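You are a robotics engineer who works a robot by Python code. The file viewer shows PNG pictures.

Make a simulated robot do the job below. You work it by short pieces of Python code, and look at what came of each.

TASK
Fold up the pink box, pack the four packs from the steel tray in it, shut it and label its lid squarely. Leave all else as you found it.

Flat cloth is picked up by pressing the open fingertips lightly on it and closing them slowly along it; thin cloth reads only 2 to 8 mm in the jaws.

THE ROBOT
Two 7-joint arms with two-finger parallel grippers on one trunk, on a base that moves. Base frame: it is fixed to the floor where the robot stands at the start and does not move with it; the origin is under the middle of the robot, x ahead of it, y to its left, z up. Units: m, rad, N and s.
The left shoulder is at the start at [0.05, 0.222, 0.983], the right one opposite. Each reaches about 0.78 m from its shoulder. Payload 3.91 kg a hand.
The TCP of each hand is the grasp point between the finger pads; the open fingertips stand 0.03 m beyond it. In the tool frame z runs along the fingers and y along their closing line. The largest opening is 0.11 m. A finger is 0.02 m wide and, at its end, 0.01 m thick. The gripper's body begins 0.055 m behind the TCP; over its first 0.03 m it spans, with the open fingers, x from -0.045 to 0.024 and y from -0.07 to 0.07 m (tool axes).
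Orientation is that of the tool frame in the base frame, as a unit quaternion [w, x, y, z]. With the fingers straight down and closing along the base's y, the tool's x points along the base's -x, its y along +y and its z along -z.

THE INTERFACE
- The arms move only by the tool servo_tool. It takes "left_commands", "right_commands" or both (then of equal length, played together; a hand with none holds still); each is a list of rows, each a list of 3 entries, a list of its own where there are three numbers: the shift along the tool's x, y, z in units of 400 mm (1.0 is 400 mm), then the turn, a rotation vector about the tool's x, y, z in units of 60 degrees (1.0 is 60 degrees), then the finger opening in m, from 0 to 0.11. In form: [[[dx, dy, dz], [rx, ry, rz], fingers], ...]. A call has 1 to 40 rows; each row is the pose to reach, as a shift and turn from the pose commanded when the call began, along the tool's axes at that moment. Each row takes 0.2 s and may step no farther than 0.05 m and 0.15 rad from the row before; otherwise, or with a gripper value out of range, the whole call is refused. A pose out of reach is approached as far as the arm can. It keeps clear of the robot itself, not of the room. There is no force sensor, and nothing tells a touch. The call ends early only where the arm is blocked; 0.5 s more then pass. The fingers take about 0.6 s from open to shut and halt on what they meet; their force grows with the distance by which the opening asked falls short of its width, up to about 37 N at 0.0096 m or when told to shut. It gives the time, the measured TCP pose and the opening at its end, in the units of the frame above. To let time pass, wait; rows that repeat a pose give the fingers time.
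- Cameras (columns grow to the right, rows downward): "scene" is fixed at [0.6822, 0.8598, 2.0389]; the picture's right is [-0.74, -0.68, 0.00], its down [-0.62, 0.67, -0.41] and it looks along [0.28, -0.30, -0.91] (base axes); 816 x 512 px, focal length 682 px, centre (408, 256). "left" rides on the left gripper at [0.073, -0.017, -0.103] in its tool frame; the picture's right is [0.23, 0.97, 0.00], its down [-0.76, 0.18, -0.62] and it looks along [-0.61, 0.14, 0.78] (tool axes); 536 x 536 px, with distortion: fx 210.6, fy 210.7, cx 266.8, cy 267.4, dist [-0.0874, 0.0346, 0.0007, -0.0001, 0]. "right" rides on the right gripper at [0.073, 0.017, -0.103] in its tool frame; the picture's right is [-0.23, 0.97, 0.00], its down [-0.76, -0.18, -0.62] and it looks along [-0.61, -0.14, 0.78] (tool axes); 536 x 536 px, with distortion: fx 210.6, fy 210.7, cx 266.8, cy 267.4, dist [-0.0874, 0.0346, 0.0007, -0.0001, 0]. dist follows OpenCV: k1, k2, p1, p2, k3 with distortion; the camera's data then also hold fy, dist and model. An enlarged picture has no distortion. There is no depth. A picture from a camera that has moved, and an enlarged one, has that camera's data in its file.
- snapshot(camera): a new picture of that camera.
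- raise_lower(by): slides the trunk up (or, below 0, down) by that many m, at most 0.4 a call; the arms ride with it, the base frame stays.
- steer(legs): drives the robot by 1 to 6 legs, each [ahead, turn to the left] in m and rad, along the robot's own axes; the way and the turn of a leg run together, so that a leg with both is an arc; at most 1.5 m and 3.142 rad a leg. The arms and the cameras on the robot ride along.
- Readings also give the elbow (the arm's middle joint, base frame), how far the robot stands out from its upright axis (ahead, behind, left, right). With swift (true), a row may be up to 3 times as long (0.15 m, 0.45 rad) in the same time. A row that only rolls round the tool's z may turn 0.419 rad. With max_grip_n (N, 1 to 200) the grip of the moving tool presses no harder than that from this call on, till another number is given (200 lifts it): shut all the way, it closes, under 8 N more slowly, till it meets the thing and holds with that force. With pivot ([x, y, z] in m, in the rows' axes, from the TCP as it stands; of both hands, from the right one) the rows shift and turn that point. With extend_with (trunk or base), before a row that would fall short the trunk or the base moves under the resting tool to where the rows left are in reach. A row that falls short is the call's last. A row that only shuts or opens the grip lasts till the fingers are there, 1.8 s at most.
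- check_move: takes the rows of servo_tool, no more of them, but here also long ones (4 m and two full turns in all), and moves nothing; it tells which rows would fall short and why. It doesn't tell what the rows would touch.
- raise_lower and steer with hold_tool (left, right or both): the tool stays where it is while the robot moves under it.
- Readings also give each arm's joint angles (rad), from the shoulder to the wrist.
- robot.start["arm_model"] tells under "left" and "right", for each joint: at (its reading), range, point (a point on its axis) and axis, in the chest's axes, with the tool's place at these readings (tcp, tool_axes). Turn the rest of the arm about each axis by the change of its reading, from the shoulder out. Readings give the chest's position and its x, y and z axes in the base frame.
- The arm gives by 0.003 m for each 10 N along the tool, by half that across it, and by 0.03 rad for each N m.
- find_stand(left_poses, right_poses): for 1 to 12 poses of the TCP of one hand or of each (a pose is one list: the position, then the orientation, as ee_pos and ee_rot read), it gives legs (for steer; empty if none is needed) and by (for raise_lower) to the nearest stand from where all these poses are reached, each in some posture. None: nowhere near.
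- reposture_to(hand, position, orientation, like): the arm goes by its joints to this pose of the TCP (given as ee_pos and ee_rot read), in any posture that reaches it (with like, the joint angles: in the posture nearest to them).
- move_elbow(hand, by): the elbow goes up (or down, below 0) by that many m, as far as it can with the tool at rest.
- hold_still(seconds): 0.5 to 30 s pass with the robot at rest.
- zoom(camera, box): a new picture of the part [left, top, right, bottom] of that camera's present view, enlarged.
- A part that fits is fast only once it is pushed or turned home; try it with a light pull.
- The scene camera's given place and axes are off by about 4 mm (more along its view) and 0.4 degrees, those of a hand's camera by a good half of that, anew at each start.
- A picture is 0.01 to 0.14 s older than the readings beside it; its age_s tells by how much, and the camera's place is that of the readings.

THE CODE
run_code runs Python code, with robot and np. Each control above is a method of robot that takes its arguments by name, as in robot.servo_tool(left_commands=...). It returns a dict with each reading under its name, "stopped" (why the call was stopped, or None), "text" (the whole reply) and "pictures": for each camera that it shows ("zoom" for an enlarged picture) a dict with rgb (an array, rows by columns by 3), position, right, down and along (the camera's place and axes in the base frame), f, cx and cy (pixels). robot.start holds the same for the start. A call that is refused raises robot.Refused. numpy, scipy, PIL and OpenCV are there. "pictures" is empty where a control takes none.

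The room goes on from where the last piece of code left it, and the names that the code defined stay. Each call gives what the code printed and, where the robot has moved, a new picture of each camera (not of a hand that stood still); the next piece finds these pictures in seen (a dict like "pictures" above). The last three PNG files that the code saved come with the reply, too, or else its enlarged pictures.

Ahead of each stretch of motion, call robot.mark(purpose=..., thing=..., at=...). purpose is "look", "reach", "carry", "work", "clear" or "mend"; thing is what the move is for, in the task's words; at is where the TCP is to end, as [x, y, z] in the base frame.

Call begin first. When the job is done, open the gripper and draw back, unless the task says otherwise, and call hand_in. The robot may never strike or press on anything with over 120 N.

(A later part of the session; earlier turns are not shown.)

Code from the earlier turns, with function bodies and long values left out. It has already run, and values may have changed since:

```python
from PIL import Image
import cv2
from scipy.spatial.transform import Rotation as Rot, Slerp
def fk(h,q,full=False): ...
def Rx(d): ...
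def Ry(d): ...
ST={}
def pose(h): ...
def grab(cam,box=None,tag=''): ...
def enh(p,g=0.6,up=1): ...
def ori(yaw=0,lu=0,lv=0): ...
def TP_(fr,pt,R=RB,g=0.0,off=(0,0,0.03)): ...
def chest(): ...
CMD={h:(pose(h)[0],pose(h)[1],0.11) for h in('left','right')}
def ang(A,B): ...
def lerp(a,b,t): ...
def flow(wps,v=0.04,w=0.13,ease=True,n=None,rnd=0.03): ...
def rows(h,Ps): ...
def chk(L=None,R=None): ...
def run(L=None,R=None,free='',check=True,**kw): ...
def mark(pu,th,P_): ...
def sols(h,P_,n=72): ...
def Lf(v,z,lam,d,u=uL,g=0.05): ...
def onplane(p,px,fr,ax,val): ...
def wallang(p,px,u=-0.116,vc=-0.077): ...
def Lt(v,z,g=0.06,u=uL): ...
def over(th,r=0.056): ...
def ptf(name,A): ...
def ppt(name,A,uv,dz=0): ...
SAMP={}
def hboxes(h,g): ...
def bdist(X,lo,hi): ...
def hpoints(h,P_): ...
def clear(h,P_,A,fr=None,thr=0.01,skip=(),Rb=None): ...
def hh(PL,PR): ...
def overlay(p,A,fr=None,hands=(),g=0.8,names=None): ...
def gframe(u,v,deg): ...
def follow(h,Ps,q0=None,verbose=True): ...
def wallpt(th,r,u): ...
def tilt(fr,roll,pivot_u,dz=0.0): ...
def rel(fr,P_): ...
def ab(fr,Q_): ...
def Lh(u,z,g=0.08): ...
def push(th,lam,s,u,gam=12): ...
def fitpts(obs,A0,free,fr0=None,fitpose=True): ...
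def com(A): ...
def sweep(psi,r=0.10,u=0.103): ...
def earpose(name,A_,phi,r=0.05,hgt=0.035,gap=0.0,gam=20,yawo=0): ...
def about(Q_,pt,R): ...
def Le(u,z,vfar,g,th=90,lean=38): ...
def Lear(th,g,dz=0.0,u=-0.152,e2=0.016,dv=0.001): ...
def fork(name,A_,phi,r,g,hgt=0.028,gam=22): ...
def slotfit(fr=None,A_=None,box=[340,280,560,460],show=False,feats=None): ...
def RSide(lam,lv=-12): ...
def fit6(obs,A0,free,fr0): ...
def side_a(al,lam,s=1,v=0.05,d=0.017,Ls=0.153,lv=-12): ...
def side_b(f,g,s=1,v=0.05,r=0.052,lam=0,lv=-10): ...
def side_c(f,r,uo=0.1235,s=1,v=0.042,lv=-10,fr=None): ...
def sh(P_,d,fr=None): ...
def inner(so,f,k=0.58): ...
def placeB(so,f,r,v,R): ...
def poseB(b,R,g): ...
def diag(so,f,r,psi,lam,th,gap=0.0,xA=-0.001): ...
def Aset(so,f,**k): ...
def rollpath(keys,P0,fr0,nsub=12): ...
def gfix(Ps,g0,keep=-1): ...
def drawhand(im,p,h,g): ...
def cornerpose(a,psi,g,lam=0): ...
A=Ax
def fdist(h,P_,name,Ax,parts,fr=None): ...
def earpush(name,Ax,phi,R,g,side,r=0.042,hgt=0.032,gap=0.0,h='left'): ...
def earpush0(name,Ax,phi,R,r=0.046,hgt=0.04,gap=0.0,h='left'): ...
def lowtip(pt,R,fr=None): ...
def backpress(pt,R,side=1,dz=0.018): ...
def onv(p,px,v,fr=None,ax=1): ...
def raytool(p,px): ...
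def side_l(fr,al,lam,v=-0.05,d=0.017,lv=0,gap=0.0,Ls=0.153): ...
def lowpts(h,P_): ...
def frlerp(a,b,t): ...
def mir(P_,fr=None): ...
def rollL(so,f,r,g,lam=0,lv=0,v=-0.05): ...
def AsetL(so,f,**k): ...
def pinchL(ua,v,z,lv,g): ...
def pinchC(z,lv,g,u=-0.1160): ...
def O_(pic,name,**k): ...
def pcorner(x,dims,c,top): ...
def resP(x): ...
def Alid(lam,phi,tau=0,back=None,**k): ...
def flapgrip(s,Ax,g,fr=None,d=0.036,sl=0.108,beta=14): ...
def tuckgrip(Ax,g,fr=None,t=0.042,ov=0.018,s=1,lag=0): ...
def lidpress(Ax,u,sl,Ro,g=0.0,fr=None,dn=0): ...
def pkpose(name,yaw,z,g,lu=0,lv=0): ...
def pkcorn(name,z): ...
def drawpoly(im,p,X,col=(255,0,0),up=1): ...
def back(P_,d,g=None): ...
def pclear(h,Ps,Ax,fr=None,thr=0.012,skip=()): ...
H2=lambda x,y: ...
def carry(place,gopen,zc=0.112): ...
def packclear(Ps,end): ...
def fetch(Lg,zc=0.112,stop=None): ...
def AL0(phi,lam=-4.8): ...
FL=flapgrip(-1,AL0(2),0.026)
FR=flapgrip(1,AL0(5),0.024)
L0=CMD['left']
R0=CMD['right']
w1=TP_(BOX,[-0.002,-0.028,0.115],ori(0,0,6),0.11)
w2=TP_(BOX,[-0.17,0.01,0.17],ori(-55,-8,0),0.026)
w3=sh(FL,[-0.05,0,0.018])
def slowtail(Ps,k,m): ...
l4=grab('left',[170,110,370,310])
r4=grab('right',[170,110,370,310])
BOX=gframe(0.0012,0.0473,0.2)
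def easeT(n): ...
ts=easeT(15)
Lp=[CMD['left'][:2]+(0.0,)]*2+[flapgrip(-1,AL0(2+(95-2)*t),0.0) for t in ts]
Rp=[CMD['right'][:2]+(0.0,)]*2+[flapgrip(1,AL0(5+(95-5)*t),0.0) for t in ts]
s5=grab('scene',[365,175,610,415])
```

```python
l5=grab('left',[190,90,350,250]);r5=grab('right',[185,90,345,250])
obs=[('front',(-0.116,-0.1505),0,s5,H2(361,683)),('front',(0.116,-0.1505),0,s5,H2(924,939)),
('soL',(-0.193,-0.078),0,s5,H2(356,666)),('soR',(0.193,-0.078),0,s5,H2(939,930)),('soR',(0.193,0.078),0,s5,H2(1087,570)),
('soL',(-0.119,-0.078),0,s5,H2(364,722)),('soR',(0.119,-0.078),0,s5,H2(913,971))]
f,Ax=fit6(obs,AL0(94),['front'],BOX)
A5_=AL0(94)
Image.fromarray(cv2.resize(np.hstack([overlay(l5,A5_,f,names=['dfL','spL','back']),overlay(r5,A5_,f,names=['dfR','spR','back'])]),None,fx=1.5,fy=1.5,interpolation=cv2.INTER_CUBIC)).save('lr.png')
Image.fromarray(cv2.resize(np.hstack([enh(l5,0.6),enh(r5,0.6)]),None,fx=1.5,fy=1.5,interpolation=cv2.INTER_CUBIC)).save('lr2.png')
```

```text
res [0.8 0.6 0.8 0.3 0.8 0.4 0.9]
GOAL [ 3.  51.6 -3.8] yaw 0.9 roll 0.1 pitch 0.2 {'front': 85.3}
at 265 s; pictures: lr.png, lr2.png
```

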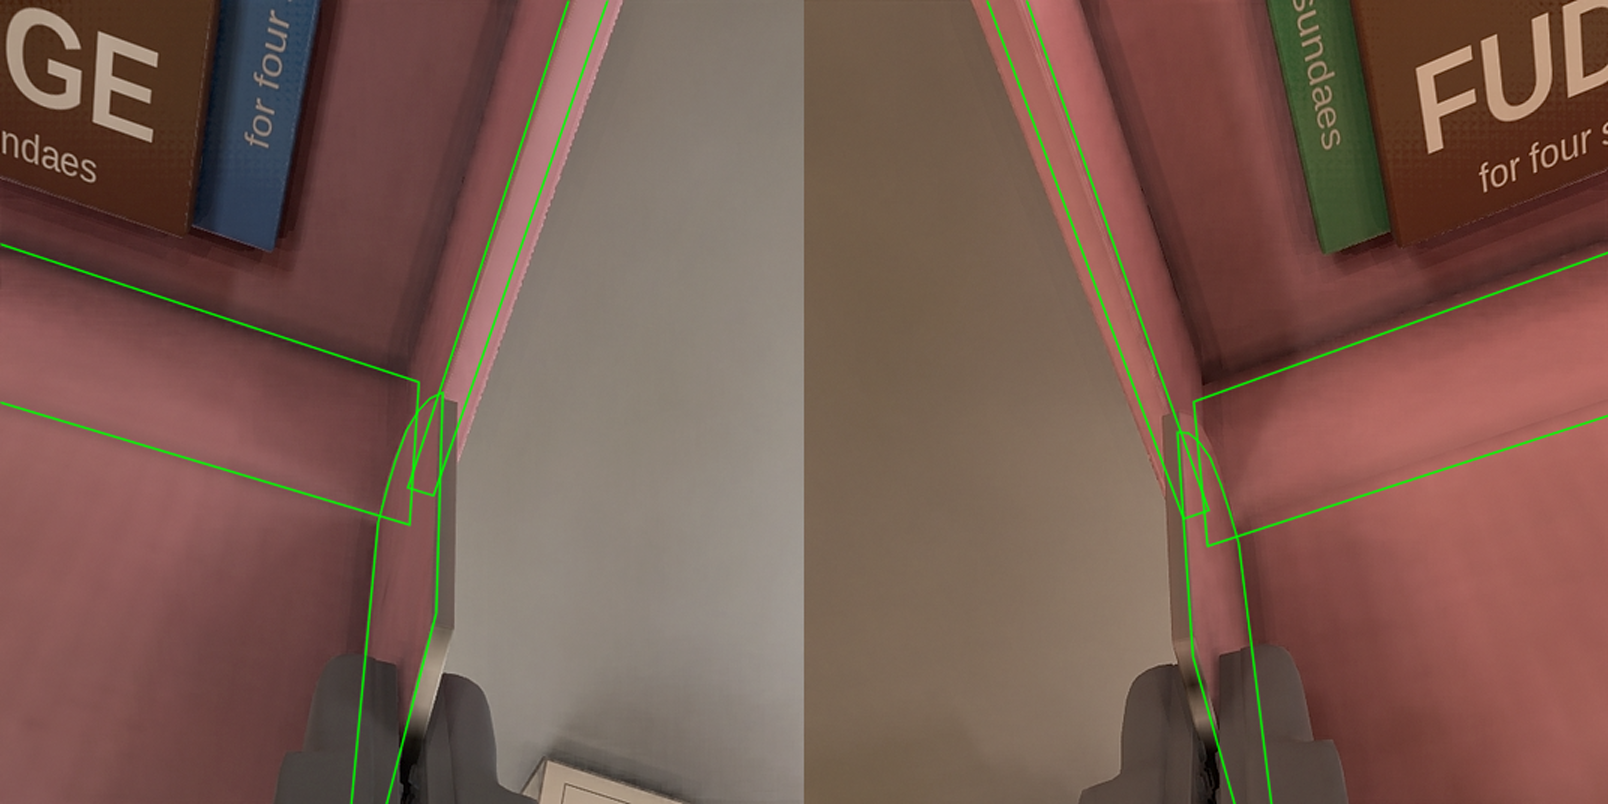

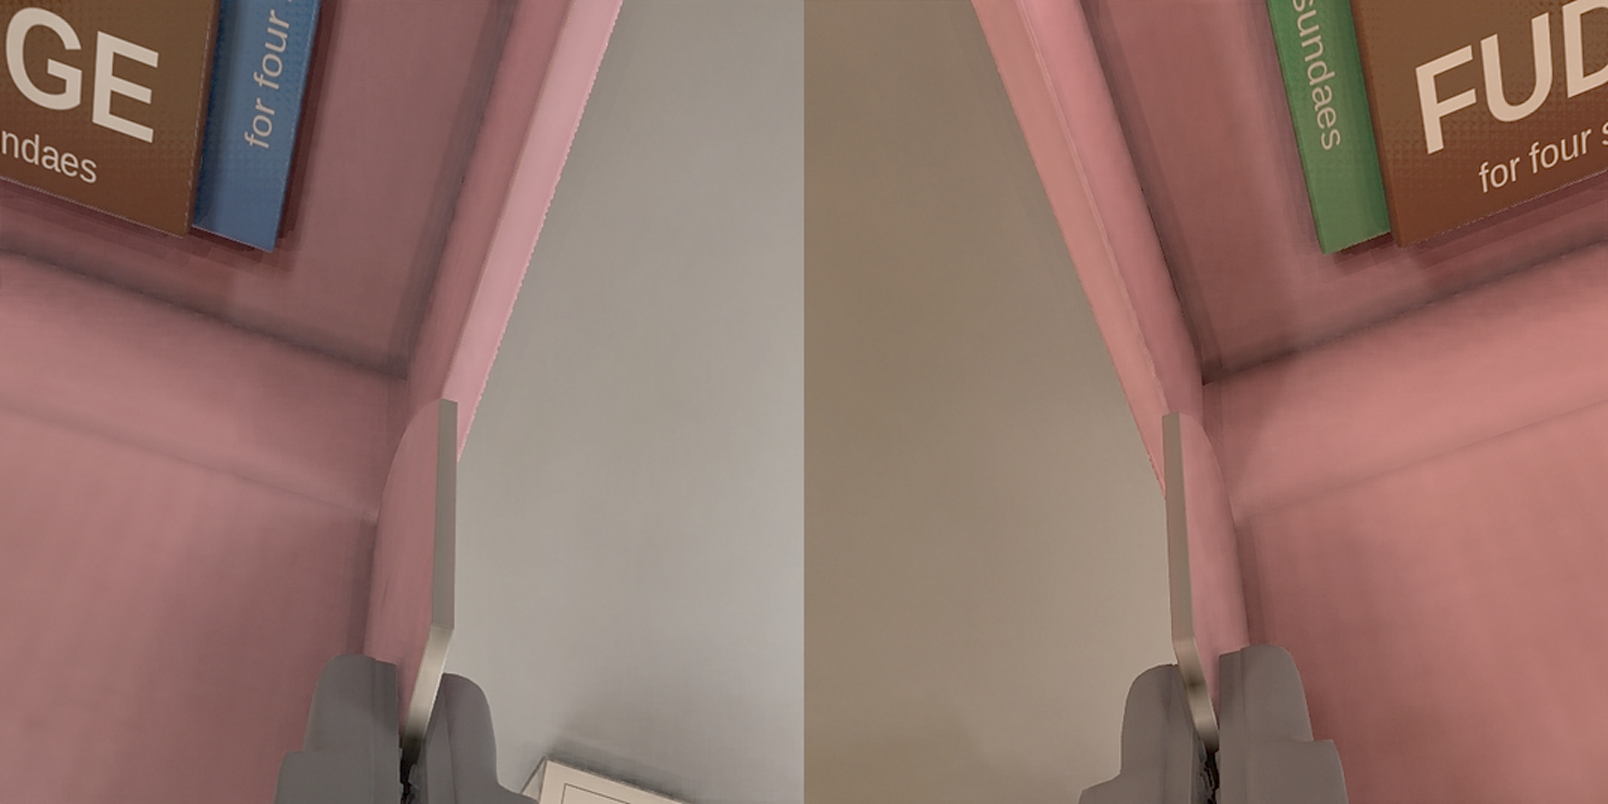

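```python
BOX=gframe(0.003,0.049,0.8)
def lidmove(P_,A0,A1,name='lid'):
    R0_,t0=ptf(name,A0);R1_,t1=ptf(name,A1);Q=rel(BOX,P_);Rr=R1_@R0_.T
    return ab(BOX,(Rr@(Q[0]-t0)+t1,Rr@Q[1],Q[2]))
def AL(lam,phi=92,tau=0,b=None): return Alid(lam,phi,tau,back=b if b is not None else min(90,84.7+max(0,lam+4.8)))
GL0,GR0=CMD['left'],CMD['right'];A0=AL(-4.8)
lams=-4.8+(20+4.8)*easeT(7)
Lp=[lidmove(GL0,A0,AL(l)) for l in lams];Rp=[lidmove(GR0,A0,AL(l)) for l in lams]
L2=[lidmove(GL0,A0,AL(l)) for l in 20+22*easeT(6)];R2=[lidmove(GR0,A0,AL(l)) for l in 20+22*easeT(6)]
if chk(Lp+L2,Rp+R2):
    mark('work','lid of the pink box',L2[-1])
    r=run(Lp,Rp,max_grip_n=200)
    e=[np.linalg.norm(pose(h)[0]-CMD[h][0]) for h in('left','right')]
    if max(e)<0.0035 and r['stopped'] is None: r=run(L2,R2,max_grip_n=200)
s6=grab('scene',[365,175,610,415]);Image.fromarray(enh(s6,0.8,2)).save('s6.png')
```

```text
check: 13 rows; every row is in reach
check: 7 rows; every row is in reach
t 267.2 stopped None ["left joints allow a turn about the tool's z of: [4.538, -1.396]", "right joints allow a turn about the tool's z of: [1.92, -4.538]"]
left tip [-104.4    5.9  163.9] err [1.6 0.1 0.9] [-1.  3. -6.] g 0.0017 q [ 2.19  0.48 -2.06  1.94  1.41 -1.14  1.56]
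right tip [104.1   2.3 163.1] err [ 0.5 -1.5  1.1] [-2.  0.  1.] g 0.0017 q [ 1.73  0.64 -1.53  1.97  1.16 -1.52  1.43]
check: 6 rows; every row is in reach
t 268.9 stopped None ["left joints allow a turn about the tool's z of: [5.585, -2.618]", "right joints allow a turn about the tool's z of: [2.618, -5.585]"]
left tip [-103.9  -22.1  131.3] err [2.1 0.1 1.4] [ 3.  1. -5.] g 0.0017 q [ 2.12  0.42 -2.22  2.29  0.72 -1.32  2.2 ]
right tip [102.9 -25.2 127.6] err [-0.7 -1.4 -0.6] [ 1. -2.  3.] g 0.0017 q [ 1.62  0.69 -1.73  2.32  0.53 -1.57  1.79]
at 269 s; pictures: scene, right, left, s6.png
```

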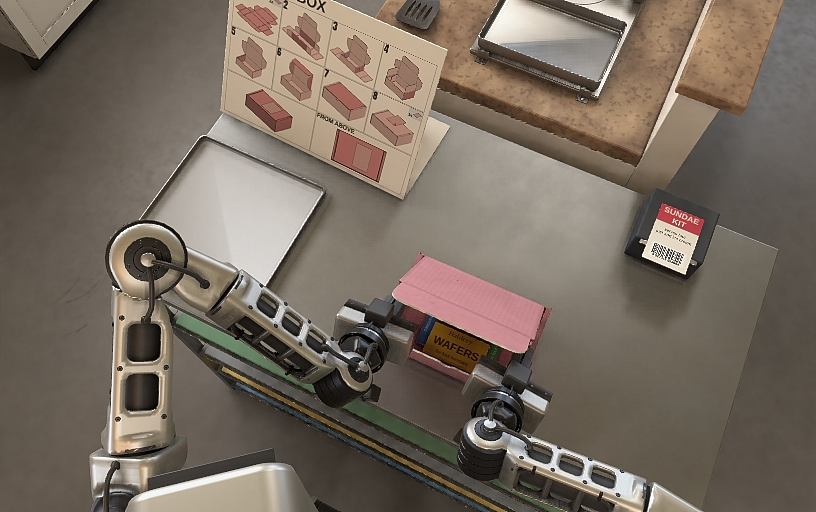

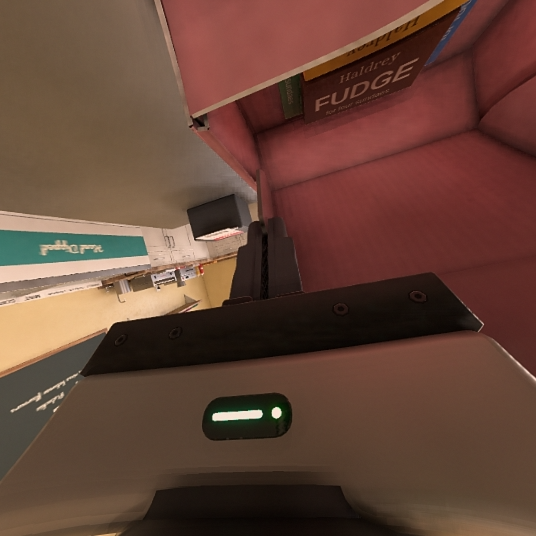

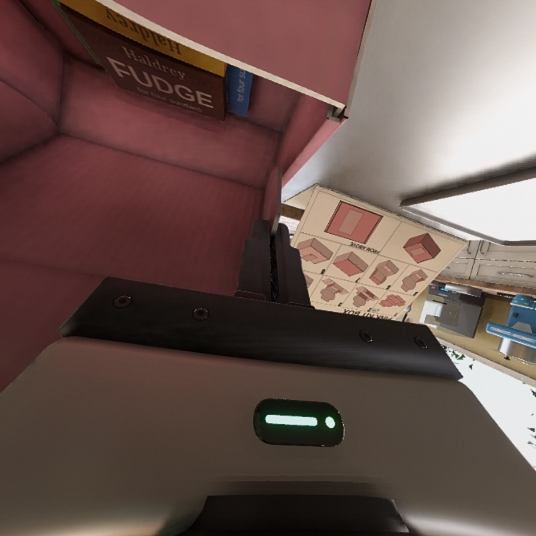

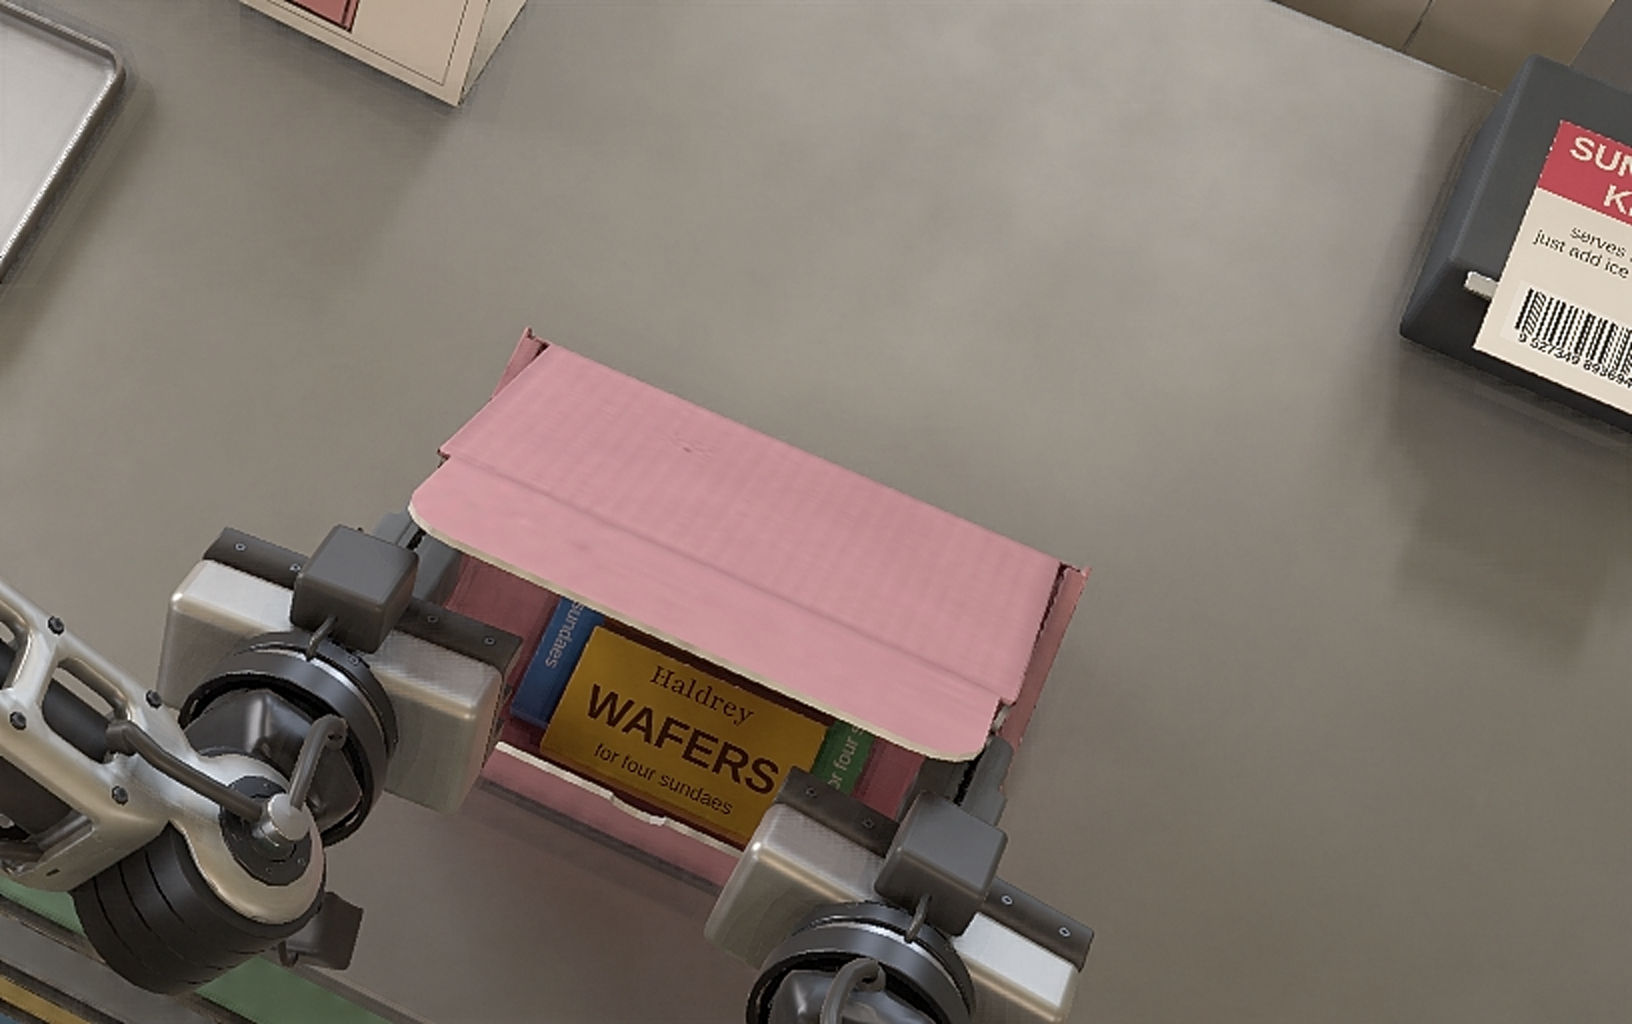

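```python
obs=[('soL',(-0.193,0.078),0,s6,H2(529,331)),('soR',(0.193,0.078),0,s6,H2(1088,571)),('lid',(-0.108,0.2995),-0.0015,s6,H2(441,451)),('lid',(0.108,0.2995),-0.0015,s6,H2(1017,700)),
('front',(-0.011,-0.1505),0,s6,H2(611,794)),('front',(0.011,-0.1505),0,s6,H2(664,819))]
l6=grab('left',[230,20,400,190]);r6=grab('right',[140,30,310,200])
f,Ax=fit6(obs,AL(42),['lid'],BOX)
A6=AL(42)
Image.fromarray(cv2.resize(overlay(s6,A6,names=['lid','tuck','front','spL','spR']),None,fx=2,fy=2,interpolation=cv2.INTER_CUBIC)).save('s6o.png')
Image.fromarray(cv2.resize(np.hstack([enh(l6,0.5),enh(r6,0.5)]),None,fx=1.5,fy=1.5,interpolation=cv2.INTER_CUBIC)).save('lr2.png')
R0=CMD['right'];TG=tuckgrip(A6,0.026)
print(np.degrees(ang(R0[1],TG[1])))
```

```text
res [0.2 0.3 0.5 0.5 0.2 0.4]
GOAL [ 3.8 46.3  3.1] yaw 0.9 roll 0.2 pitch -2.3 {'lid': 44.7}
116.0544890508347
at 269 s; pictures: s6o.png, lr2.png
```

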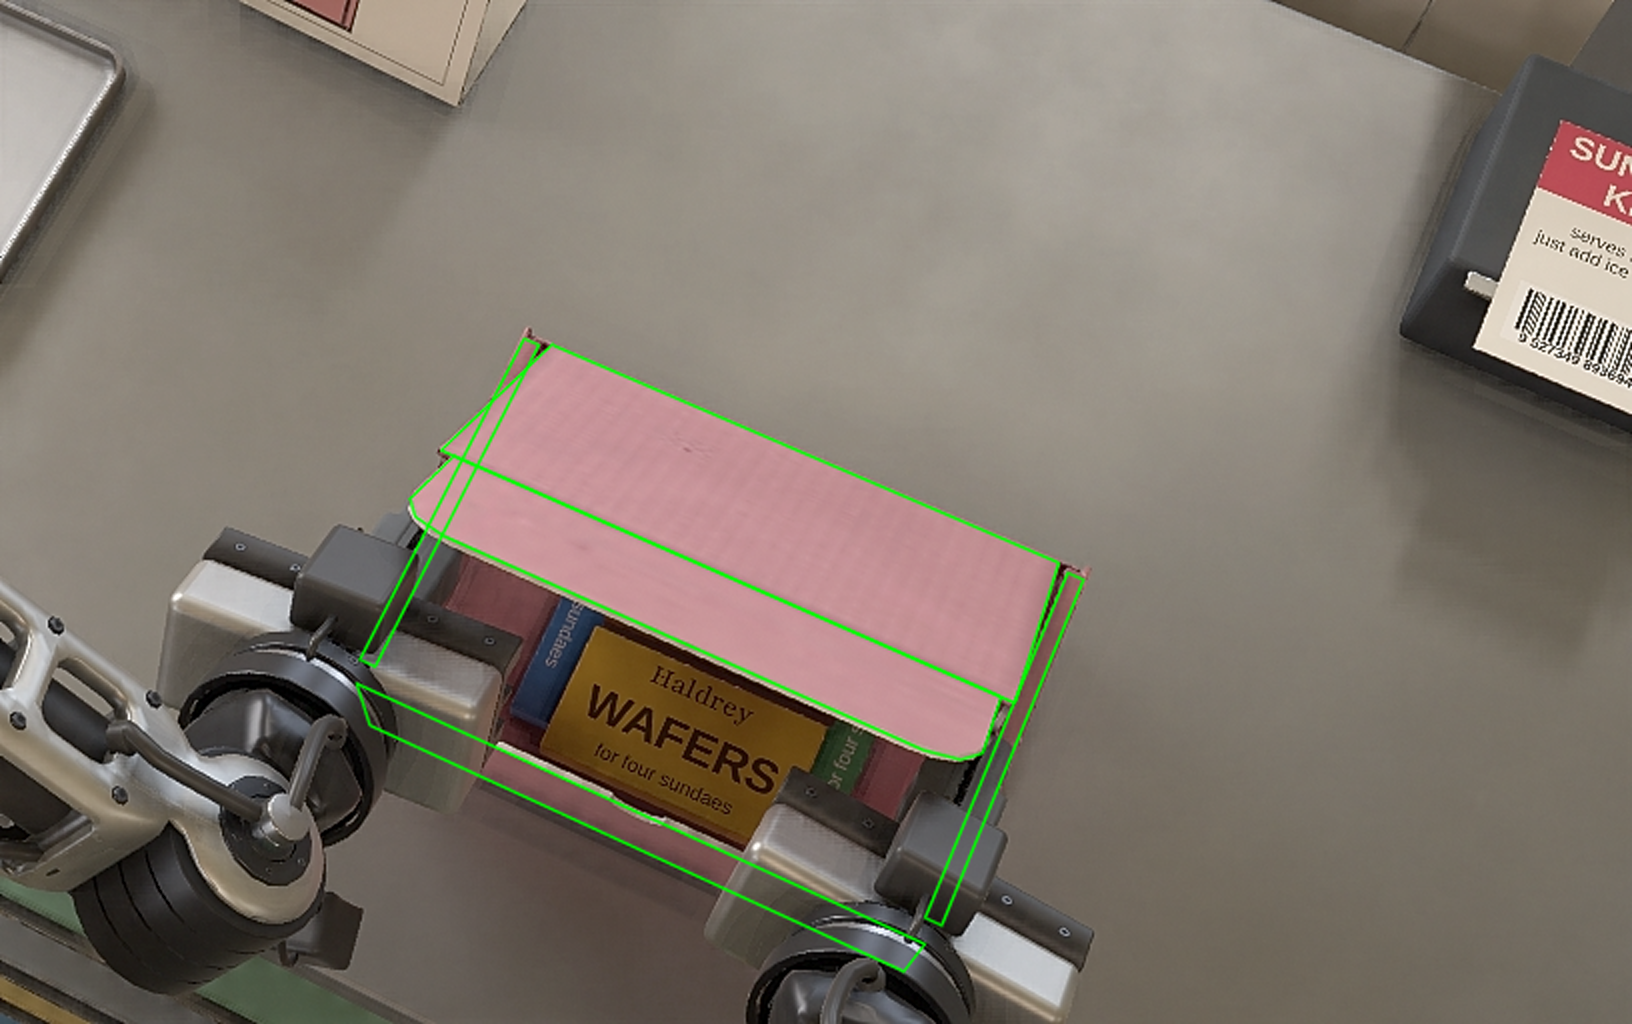

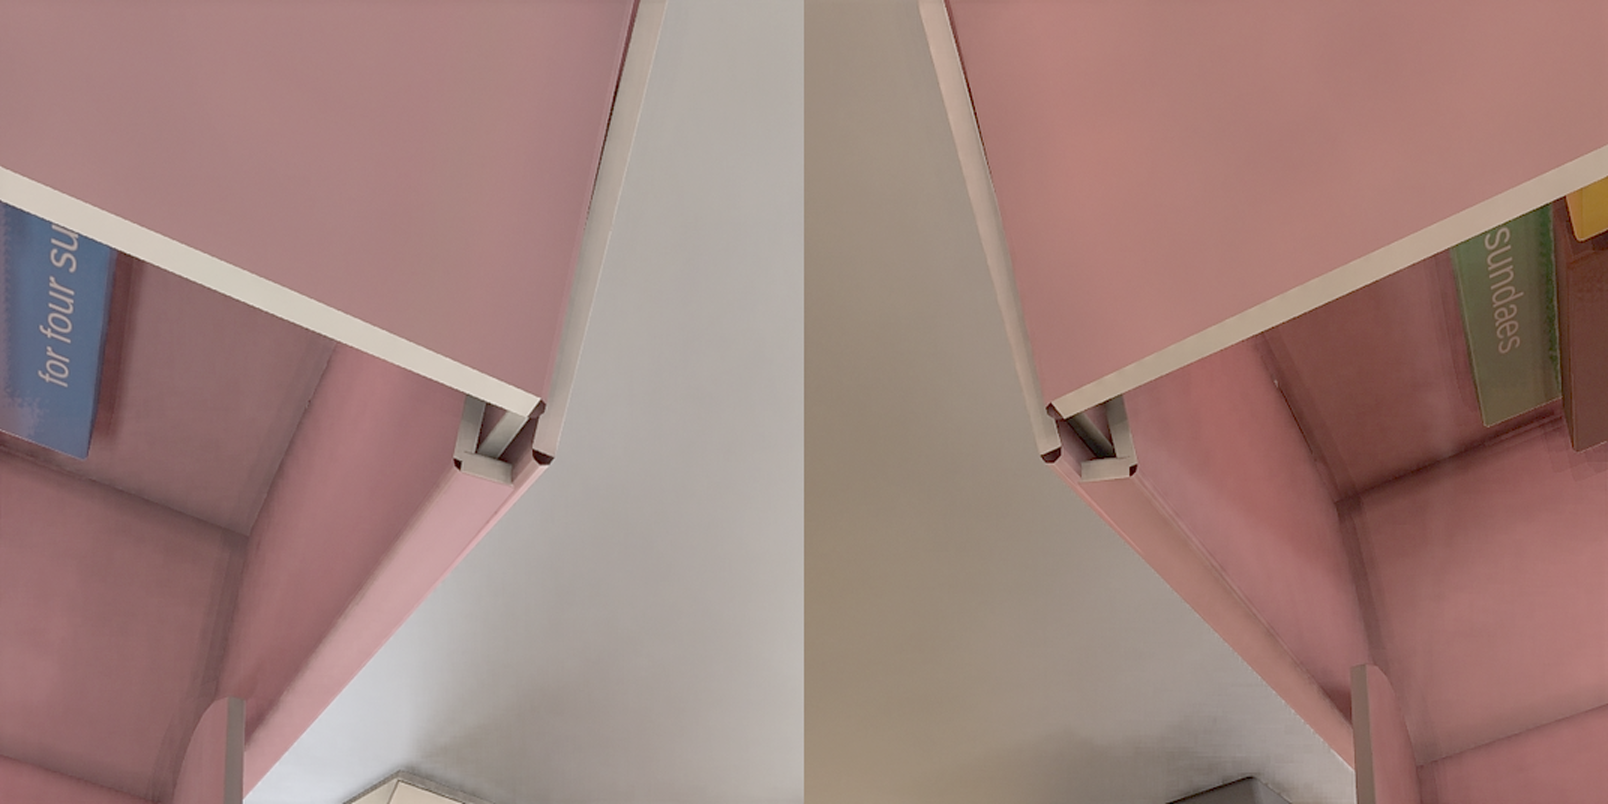

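```python
g=0.024
A6=AL(42,87)
TG=tuckgrip(A6,g,t=0.043)
w0=R0[:2]+(g,);w1=back(w0,0.045);w3=back(TG,0.045)
m=lerp(w1,w3,0.45);tipm=np.array([0.155,-0.075,0.185]);w2=(BOX.w(tipm)-m[1][:,2]*0.03,m[1],g)
Rp=[w0]*2+flow([w0,w1,w2,w3,TG],v=0.03,w=0.125,rnd=0.015)
Rp=slowtail(Rp,3,4)
pclear('right',Rp,A6,thr=0.014)
o=follow('right',Rp)
print([np.round(x[0],2).tolist() for x in o[::3]])
print(min(hh(CMD['left'],P_) for P_ in Rp))
chk(None,Rp)
```

```text
right 0 ['tuck/motor:13', 'dfR/tip-:2', 'dfR/fin-:6']
right 1 ['tuck/motor:13', 'dfR/tip-:2', 'dfR/fin-:6']
right 2 ['dfR/tip-:2']
right 21 ['tuck/tip+:10', 'tuck/tip-:11']
right 22 ['tuck/tip+:10', 'tuck/fin+:13', 'tuck/tip-:11', 'tuck/fin-:13']
right 0.20 0.20 0.15 0.06 X X X X X X 0.02! 0.09 0.17! 0.25! 0.34 0.44 0.54 0.64 0.74 0.77 0.76 0.78 0.80 | last [ 0.63  0.69 -0.38  1.7  -0.87  1.2   1.33]
Traceback (most recent call last):
  File "code198", line 10, in <module>
    print([np.round(x[0],2).tolist() for x in o[::3]])
                    ~^^^
TypeError: 'NoneType' object is not subscriptable
at 269 s; pictures: none, as the robot has not moved
```

```python
def tipP(P_): return BOX.l(P_[0]+P_[1][:,2]*0.03)
def mk(tip,Rw,g): return (BOX.w(tip)-Rw[:,2]*0.03,Rw,g)
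def rotB(Rw,R_): return BOX.R@R_@BOX.R.T@Rw
def minclear(h,P_,Ax,names):
    B=hboxes(h,P_[2]);m=1
    for k in names:
        X=(BOX.w(ppt(k,Ax,SAMP[k]))-P_[0])@P_[1];m=min(m,min(bdist(X,*b).min() for b in B.values())-0.0015)
    return m
t0=tipP(w0);ldir=np.array([0,-np.sin(np.radians(42)),np.cos(np.radians(42))]);ndir=np.array([0,-np.cos(np.radians(42)),-np.sin(np.radians(42))])
w1=mk(t0+0.036*ldir+0.004*ndir+[0.003,0,0],rotB(w0[1],Rx(-12)),g)
w1b=mk(t0+0.040*ldir+0.003*ndir+[0.055,0.0,0],rotB(w0[1],Ry(10)@Rx(-17)),g)
m=lerp(w1b,w3,0.45);w2=mk([0.175,-0.035,0.19],m[1],g)
Rp=[w0]*2+flow([w0,w1,w1b,w2,w3,TG],v=0.025,w=0.125,rnd=0.012)
Rp=slowtail(Rp,3,4)
pclear('right',Rp,A6,thr=0.014)
o=follow('right',Rp)
print([np.round(x[0],2).tolist() for x in o[::2] if x])
chk(None,Rp)
```

```text
right 0 ['tuck/motor:13', 'dfR/tip-:2', 'dfR/fin-:6']
right 1 ['tuck/motor:13', 'dfR/tip-:2', 'dfR/fin-:6']
right 2 ['tuck/motor:8', 'dfR/tip-:3']
right 3 ['tuck/motor:13', 'dfR/tip-:12']
right 4 ['dfR/tip+:11']
right 24 ['tuck/tip+:12', 'tuck/tip-:12']
right 25 ['tuck/tip+:10', 'tuck/tip-:11']
right 26 ['tuck/tip+:10', 'tuck/fin+:13', 'tuck/tip-:11', 'tuck/fin-:13']
right 0.20 0.20 0.19 0.20 0.18 0.17 0.15 0.12 0.10 0.10 0.12 0.14 0.18 0.23 0.28! 0.29! 0.06 0.12 0.17 0.23 0.28 0.34 0.34 0.38 0.40 0.43 0.46 | last [ 0.7   0.8  -0.53  1.7   2.41 -1.12 -1.9 ]
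[[1.62, 0.68, -1.73, 2.32, 0.54, -1.57, 1.8], [1.67, 0.69, -1.71, 2.32, 0.67, -1.57, 1.78], [1.74, 0.84, -1.59, 2.33, 1.0, -1.48, 1.65], [1.69, 1.08, -1.53, 2.37, 1.04, -1.27, 1.45], [1.71, 1.23, -1.62, 2.41, 0.93, -1.0, 1.26], [1.79, 1.36, -1.78, 2.4, 0.86, -0.69, 1.05], [1.98, 1.44, -2.05, 2.33, 0.93, -0.36, 0.73], [2.06, 1.45, -2.2, 2.24, 1.87, -0.12, -0.42], [1.25, 1.44, -1.39, 2.13, 2.8, -0.28, -1.57], [0.65, 1.29, -0.72, 2.0, 2.69, -0.55, -1.69], [0.58, 1.1, -0.54, 1.86, 2.58, -0.83, -1.79], [0.64, 0.94, -0.5, 1.71, 2.52, -1.1, -1.91], [0.69, 0.85, -0.51, 1.67, 2.46, -1.17, -1.94], [0.7, 0.8, -0.53, 1.7, 2.41, -1.12, -1.9]]
check: 27 rows; every row is in reach
at 269 s; pictures: scene
```

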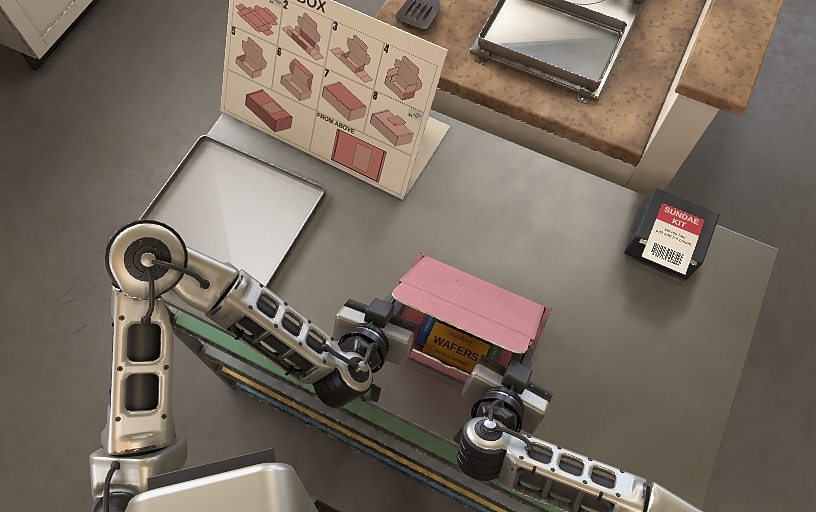

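```python
Fold=[tuckgrip(AL(l,87,t),0,t=0.043) for l,t in((43,15),(44,30),(46,45),(49,60),(52,75),(55,88),(58,98),(62,98),(68,98))]
chk(None,Rp[1:]+Fold)
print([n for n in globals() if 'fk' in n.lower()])
```

```text
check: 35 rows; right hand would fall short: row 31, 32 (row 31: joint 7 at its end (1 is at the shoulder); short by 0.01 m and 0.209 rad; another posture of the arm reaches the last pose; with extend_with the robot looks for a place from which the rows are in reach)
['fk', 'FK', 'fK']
at 269 s; pictures: scene
```

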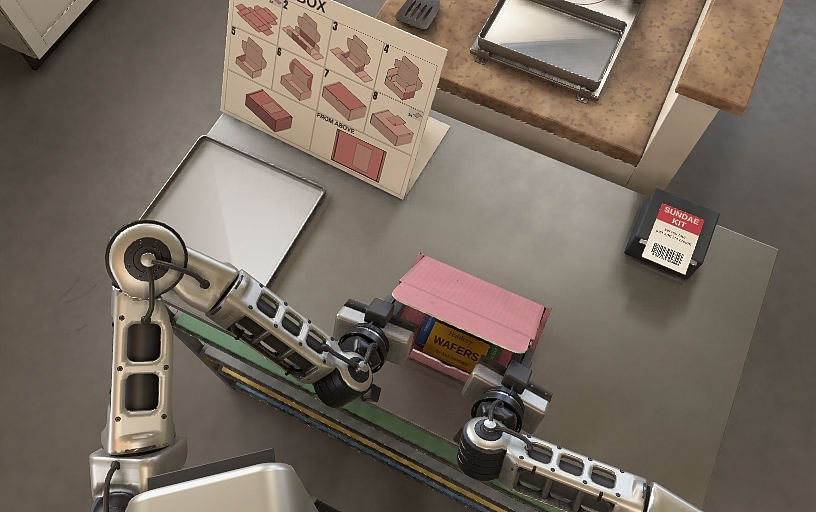

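```python
def fkw(h,q):
    c,Rc=chest();o=fk(h,np.array(q));return o
print(fk('right',np.array(ST['right_joint angles'])))
Q,E,m=sols('right',w3,72)
for q,e,mm in zip(Q,E,m):
    if q[5]>0 and mm>0.3: print(np.round(q,2),round(mm,2))
```

```text
(array([ 0.45172673, -0.11206946, -0.13393413]), array([[-0.55527768,  0.06138342,  0.82939663],
       [ 0.08634485,  0.99613816, -0.01591639],
       [-0.82717064,  0.06277611, -0.55843343]]))
[ 1.84  1.07 -2.15  1.64  0.3   1.09  0.45] 0.42
[ 1.73  1.1  -1.98  1.64  0.2   1.08  0.53] 0.59
[ 1.59  1.12 -1.8   1.64  0.11  1.07  0.6 ] 0.77
[ 1.45  1.13 -1.61  1.64  0.02  1.06  0.67] 0.87
[ 1.3   1.13 -1.41  1.64 -0.08  1.07  0.75] 0.87
[ 1.16  1.11 -1.23  1.64 -0.17  1.07  0.82] 0.87
[ 1.04  1.08 -1.06  1.64 -0.26  1.09  0.89] 0.87
[ 0.93  1.05 -0.9   1.64 -0.35  1.11  0.96] 0.87
[ 0.84  1.01 -0.76  1.64 -0.44  1.13  1.03] 0.87
[ 0.76  0.96 -0.64  1.64 -0.53  1.16  1.09] 0.84
[ 0.71  0.91 -0.53  1.64 -0.61  1.2   1.15] 0.81
[ 0.66  0.85 -0.44  1.64 -0.68  1.24  1.21] 0.77
[ 0.62  0.79 -0.35  1.64 -0.76  1.28  1.26] 0.73
[ 0.6   0.73 -0.27  1.64 -0.83  1.33  1.3 ] 0.68
[ 0.58  0.67 -0.2   1.64 -0.9   1.38  1.35] 0.63
[ 0.57  0.61 -0.13  1.64 -0.96  1.43  1.39] 0.58
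[ 0.56  0.55 -0.07  1.64 -1.02  1.48  1.42] 0.53
[ 0.55  0.48 -0.01  1.64 -1.08  1.54  1.45] 0.47
[ 0.56  0.42  0.05  1.64 -1.14  1.6   1.48] 0.41
[ 0.56  0.36  0.11  1.64 -1.2   1.66  1.51] 0.35
at 269 s; pictures: none, as the robot has not moved
```

```python
def fkw(h,q,g=0):
    c,Rc=chest();p,R_=fk(h,np.array(q));return (c+Rc@p,Rc@R_,g)
def near_sol(h,P_,q0):
    Q,E,m=sols(h,P_,360);i=np.argmin(((Q-np.array(q0))**2).sum(1));return Q[i]
qb=near_sol('right',w1b,[1.74,0.84,-1.59,2.33,1.0,-1.48,1.65]);print(np.round(qb,2))
for like in([1.59,1.12,-1.8,1.64,0.11,1.07,0.6],[1.3,1.13,-1.41,1.64,-0.08,1.07,0.75]):
    q3=near_sol('right',w3,like)
    J=[fkw('right',qb+(q3-qb)*t,g) for t in np.linspace(0,1,13)]
    for P_ in J: print((tipP(P_)*1000).round(),np.round(BOX.R.T@P_[1][:,2],2),clear('right',P_,A6,BOX,0.02))
    print(sum(ang(a[1],b[1]) for a,b in zip(J[:-1],J[1:])))
```

```text
[ 1.72  1.02 -1.54  2.34  1.1  -1.35  1.53]
[158. -53. 156.] [-0.11  0.63 -0.77] []
[139. -22. 170.] [-0.24  0.69 -0.68] ['lid/tip+:9', 'tuck/tip+:15', 'tuck/fin+:14', 'dfR/tip+:7']
[123.   5. 187.] [-0.35  0.74 -0.57] ['lid/tip+:10', 'lid/fin+:15', 'tuck/tip+:10', 'tuck/fin+:8', 'tuck/body:16', 'dfR/tip+:11']
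[112.  26. 206.] [-0.45  0.77 -0.45] ['tuck/body:10']
[103.  42. 225.] [-0.54  0.77 -0.33] ['tuck/body:14']
[ 97.  50. 242.] [-0.63  0.75 -0.21] ['tuck/body:20']
[ 94.  52. 255.] [-0.71  0.7  -0.11] []
[ 92.  47. 263.] [-0.78  0.62 -0.03] []
[ 93.  36. 265.] [-0.85  0.53  0.02] []
[ 96.  20. 261.] [-0.91  0.41  0.05] []
[103.  -1. 251.] [-0.96  0.28  0.06] []
[114. -25. 236.] [-0.99  0.15  0.04] ['tuck/tip+:11']
[130. -52. 217.] [-1. -0.  0.] []
2.249871665707074
[158. -53. 156.] [-0.11  0.63 -0.77] []
[137. -20. 174.] [-0.25  0.7  -0.67] ['lid/tip+:6', 'tuck/tip+:12', 'tuck/fin+:12', 'dfR/tip+:6']
[121.   9. 197.] [-0.36  0.76 -0.54] ['lid/tip+:20', 'tuck/tip+:18', 'tuck/fin+:15', 'tuck/body:17']
[110.  31. 221.] [-0.46  0.79 -0.4 ] ['tuck/body:20']
[102.  46. 245.] [-0.55  0.79 -0.26] []
[ 97.  53. 265.] [-0.63  0.76 -0.13] []
[ 94.  54. 280.] [-0.71  0.71 -0.02] []
[ 93.  47. 288.] [-0.78  0.63  0.06] []
[ 94.  35. 288.] [-0.85  0.52  0.11] []
[ 97.  18. 281.] [-0.91  0.41  0.13] []
[103.  -2. 266.] [-0.95  0.28  0.11] []
[114. -26. 244.] [-0.99  0.14  0.07] ['tuck/tip+:15']
[130. -52. 217.] [-1. -0.  0.] []
2.2967181077282386
at 269 s; pictures: none, as the robot has not moved
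```

```python
def dirpose(P_,zb,tip):
    z0=P_[1][:,2];z1=BOX.R@(np.array(zb)/np.linalg.norm(zb));ax=np.cross(z0,z1);a=np.arcsin(min(1,np.linalg.norm(ax)))
    return mk(tip,Rot.from_rotvec(ax/np.linalg.norm(ax)*a).as_matrix()@P_[1],P_[2])
res={}
for pit in(-25,-18,-11,-4,3):
    zb=np.array([-0.68*np.cos(np.radians(pit)),0.73*np.cos(np.radians(pit)),np.sin(np.radians(pit))])
    w2=dirpose(lerp(w1b,w3,0.5),zb,[0.172,-0.015,0.20])
    Rp=flow([w0,w1,w1b,w2,w3,TG],v=0.025,w=0.13,rnd=0.012)
    res[pit]=Rp
    t=robot.check_move(right_commands=rows('right',Rp+Fold[1::2]+Fold[-1:]))['text']
    print(pit,len(Rp),round(1000*min(minclear('right',P_,A6,['lid','tuck','dfR']) for P_ in Rp[5:-3])),t[:150])
```

```text
-25 24 28 every row is in reach
-18 24 29 every row is in reach
-11 24 29 every row is in reach
-4 24 29 every row is in reach
3 24 29 every row is in reach
at 269 s; pictures: scene
```

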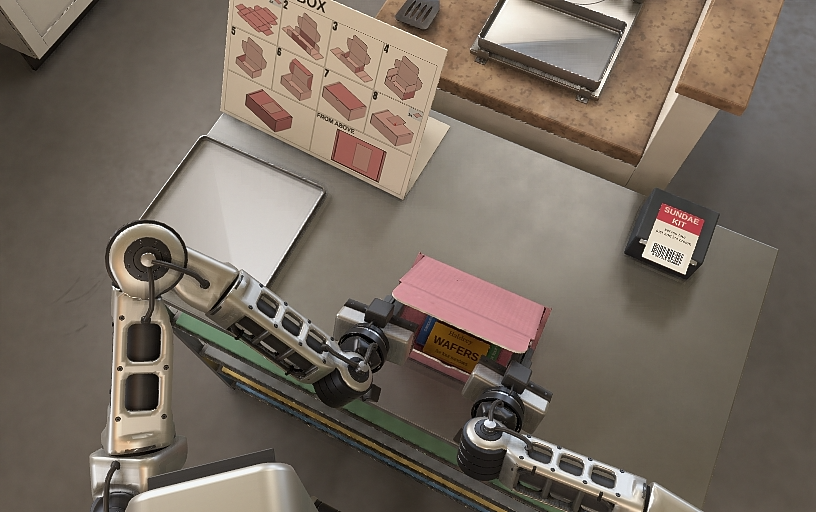

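```python
pit=-11
zb=np.array([-0.68*np.cos(np.radians(pit)),0.73*np.cos(np.radians(pit)),np.sin(np.radians(pit))])
w3=back(TG,0.036)
w2=dirpose(lerp(w1b,w3,0.5),zb,[0.168,-0.018,0.20])
Rp=[w0]*2+flow([w0,w1,w1b,w2,w3],v=0.025,w=0.13,rnd=0.012)
pclear('right',Rp,A6,thr=0.012)
if chk(None,Rp+[TG]+Fold):
    mark('reach','tuck of the lid',TG)
    r=run(None,Rp,free='r',max_grip_n=200)
    r7=grab('right',[120,60,420,360]);Image.fromarray(cv2.resize(overlay(r7,A6,names=['lid','tuck','dfR','spR','front']),None,fx=2,fy=2,interpolation=cv2.INTER_CUBIC)).save('r7.png')
    s7=grab('scene',[365,215,610,415]);Image.fromarray(cv2.resize(overlay(s7,A6,names=['lid','tuck','front','spL','spR']),None,fx=2,fy=2,interpolation=cv2.INTER_CUBIC)).save('s7.png')
```

```text
right 0 ['dfR/tip-:2', 'dfR/fin-:6']
right 1 ['dfR/tip-:2', 'dfR/fin-:6']
right 2 ['tuck/motor:8', 'dfR/tip-:3']
right 4 ['dfR/tip+:11']
check: 34 rows; every row is in reach
check: 24 rows; every row is in reach
t 274.8 stopped None ["right joints allow a turn about the tool's z of: [2.618, -4.538]"]
left tip [-104.4  -22.3  131.5] err [1.7 0.  1.7] [-2.  2. -2.] g 0.0017 q [ 2.12  0.42 -2.22  2.28  0.72 -1.32  2.2 ]
right tip [120.6 -53.2 217.7] err [-0.4 -1.4  0.7] [-5. -3. -0.] g 0.0237 q [ 1.84  1.06 -2.14  1.66  0.3   1.07  0.45]
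at 275 s; pictures: scene, right, r7.png, s7.png
```

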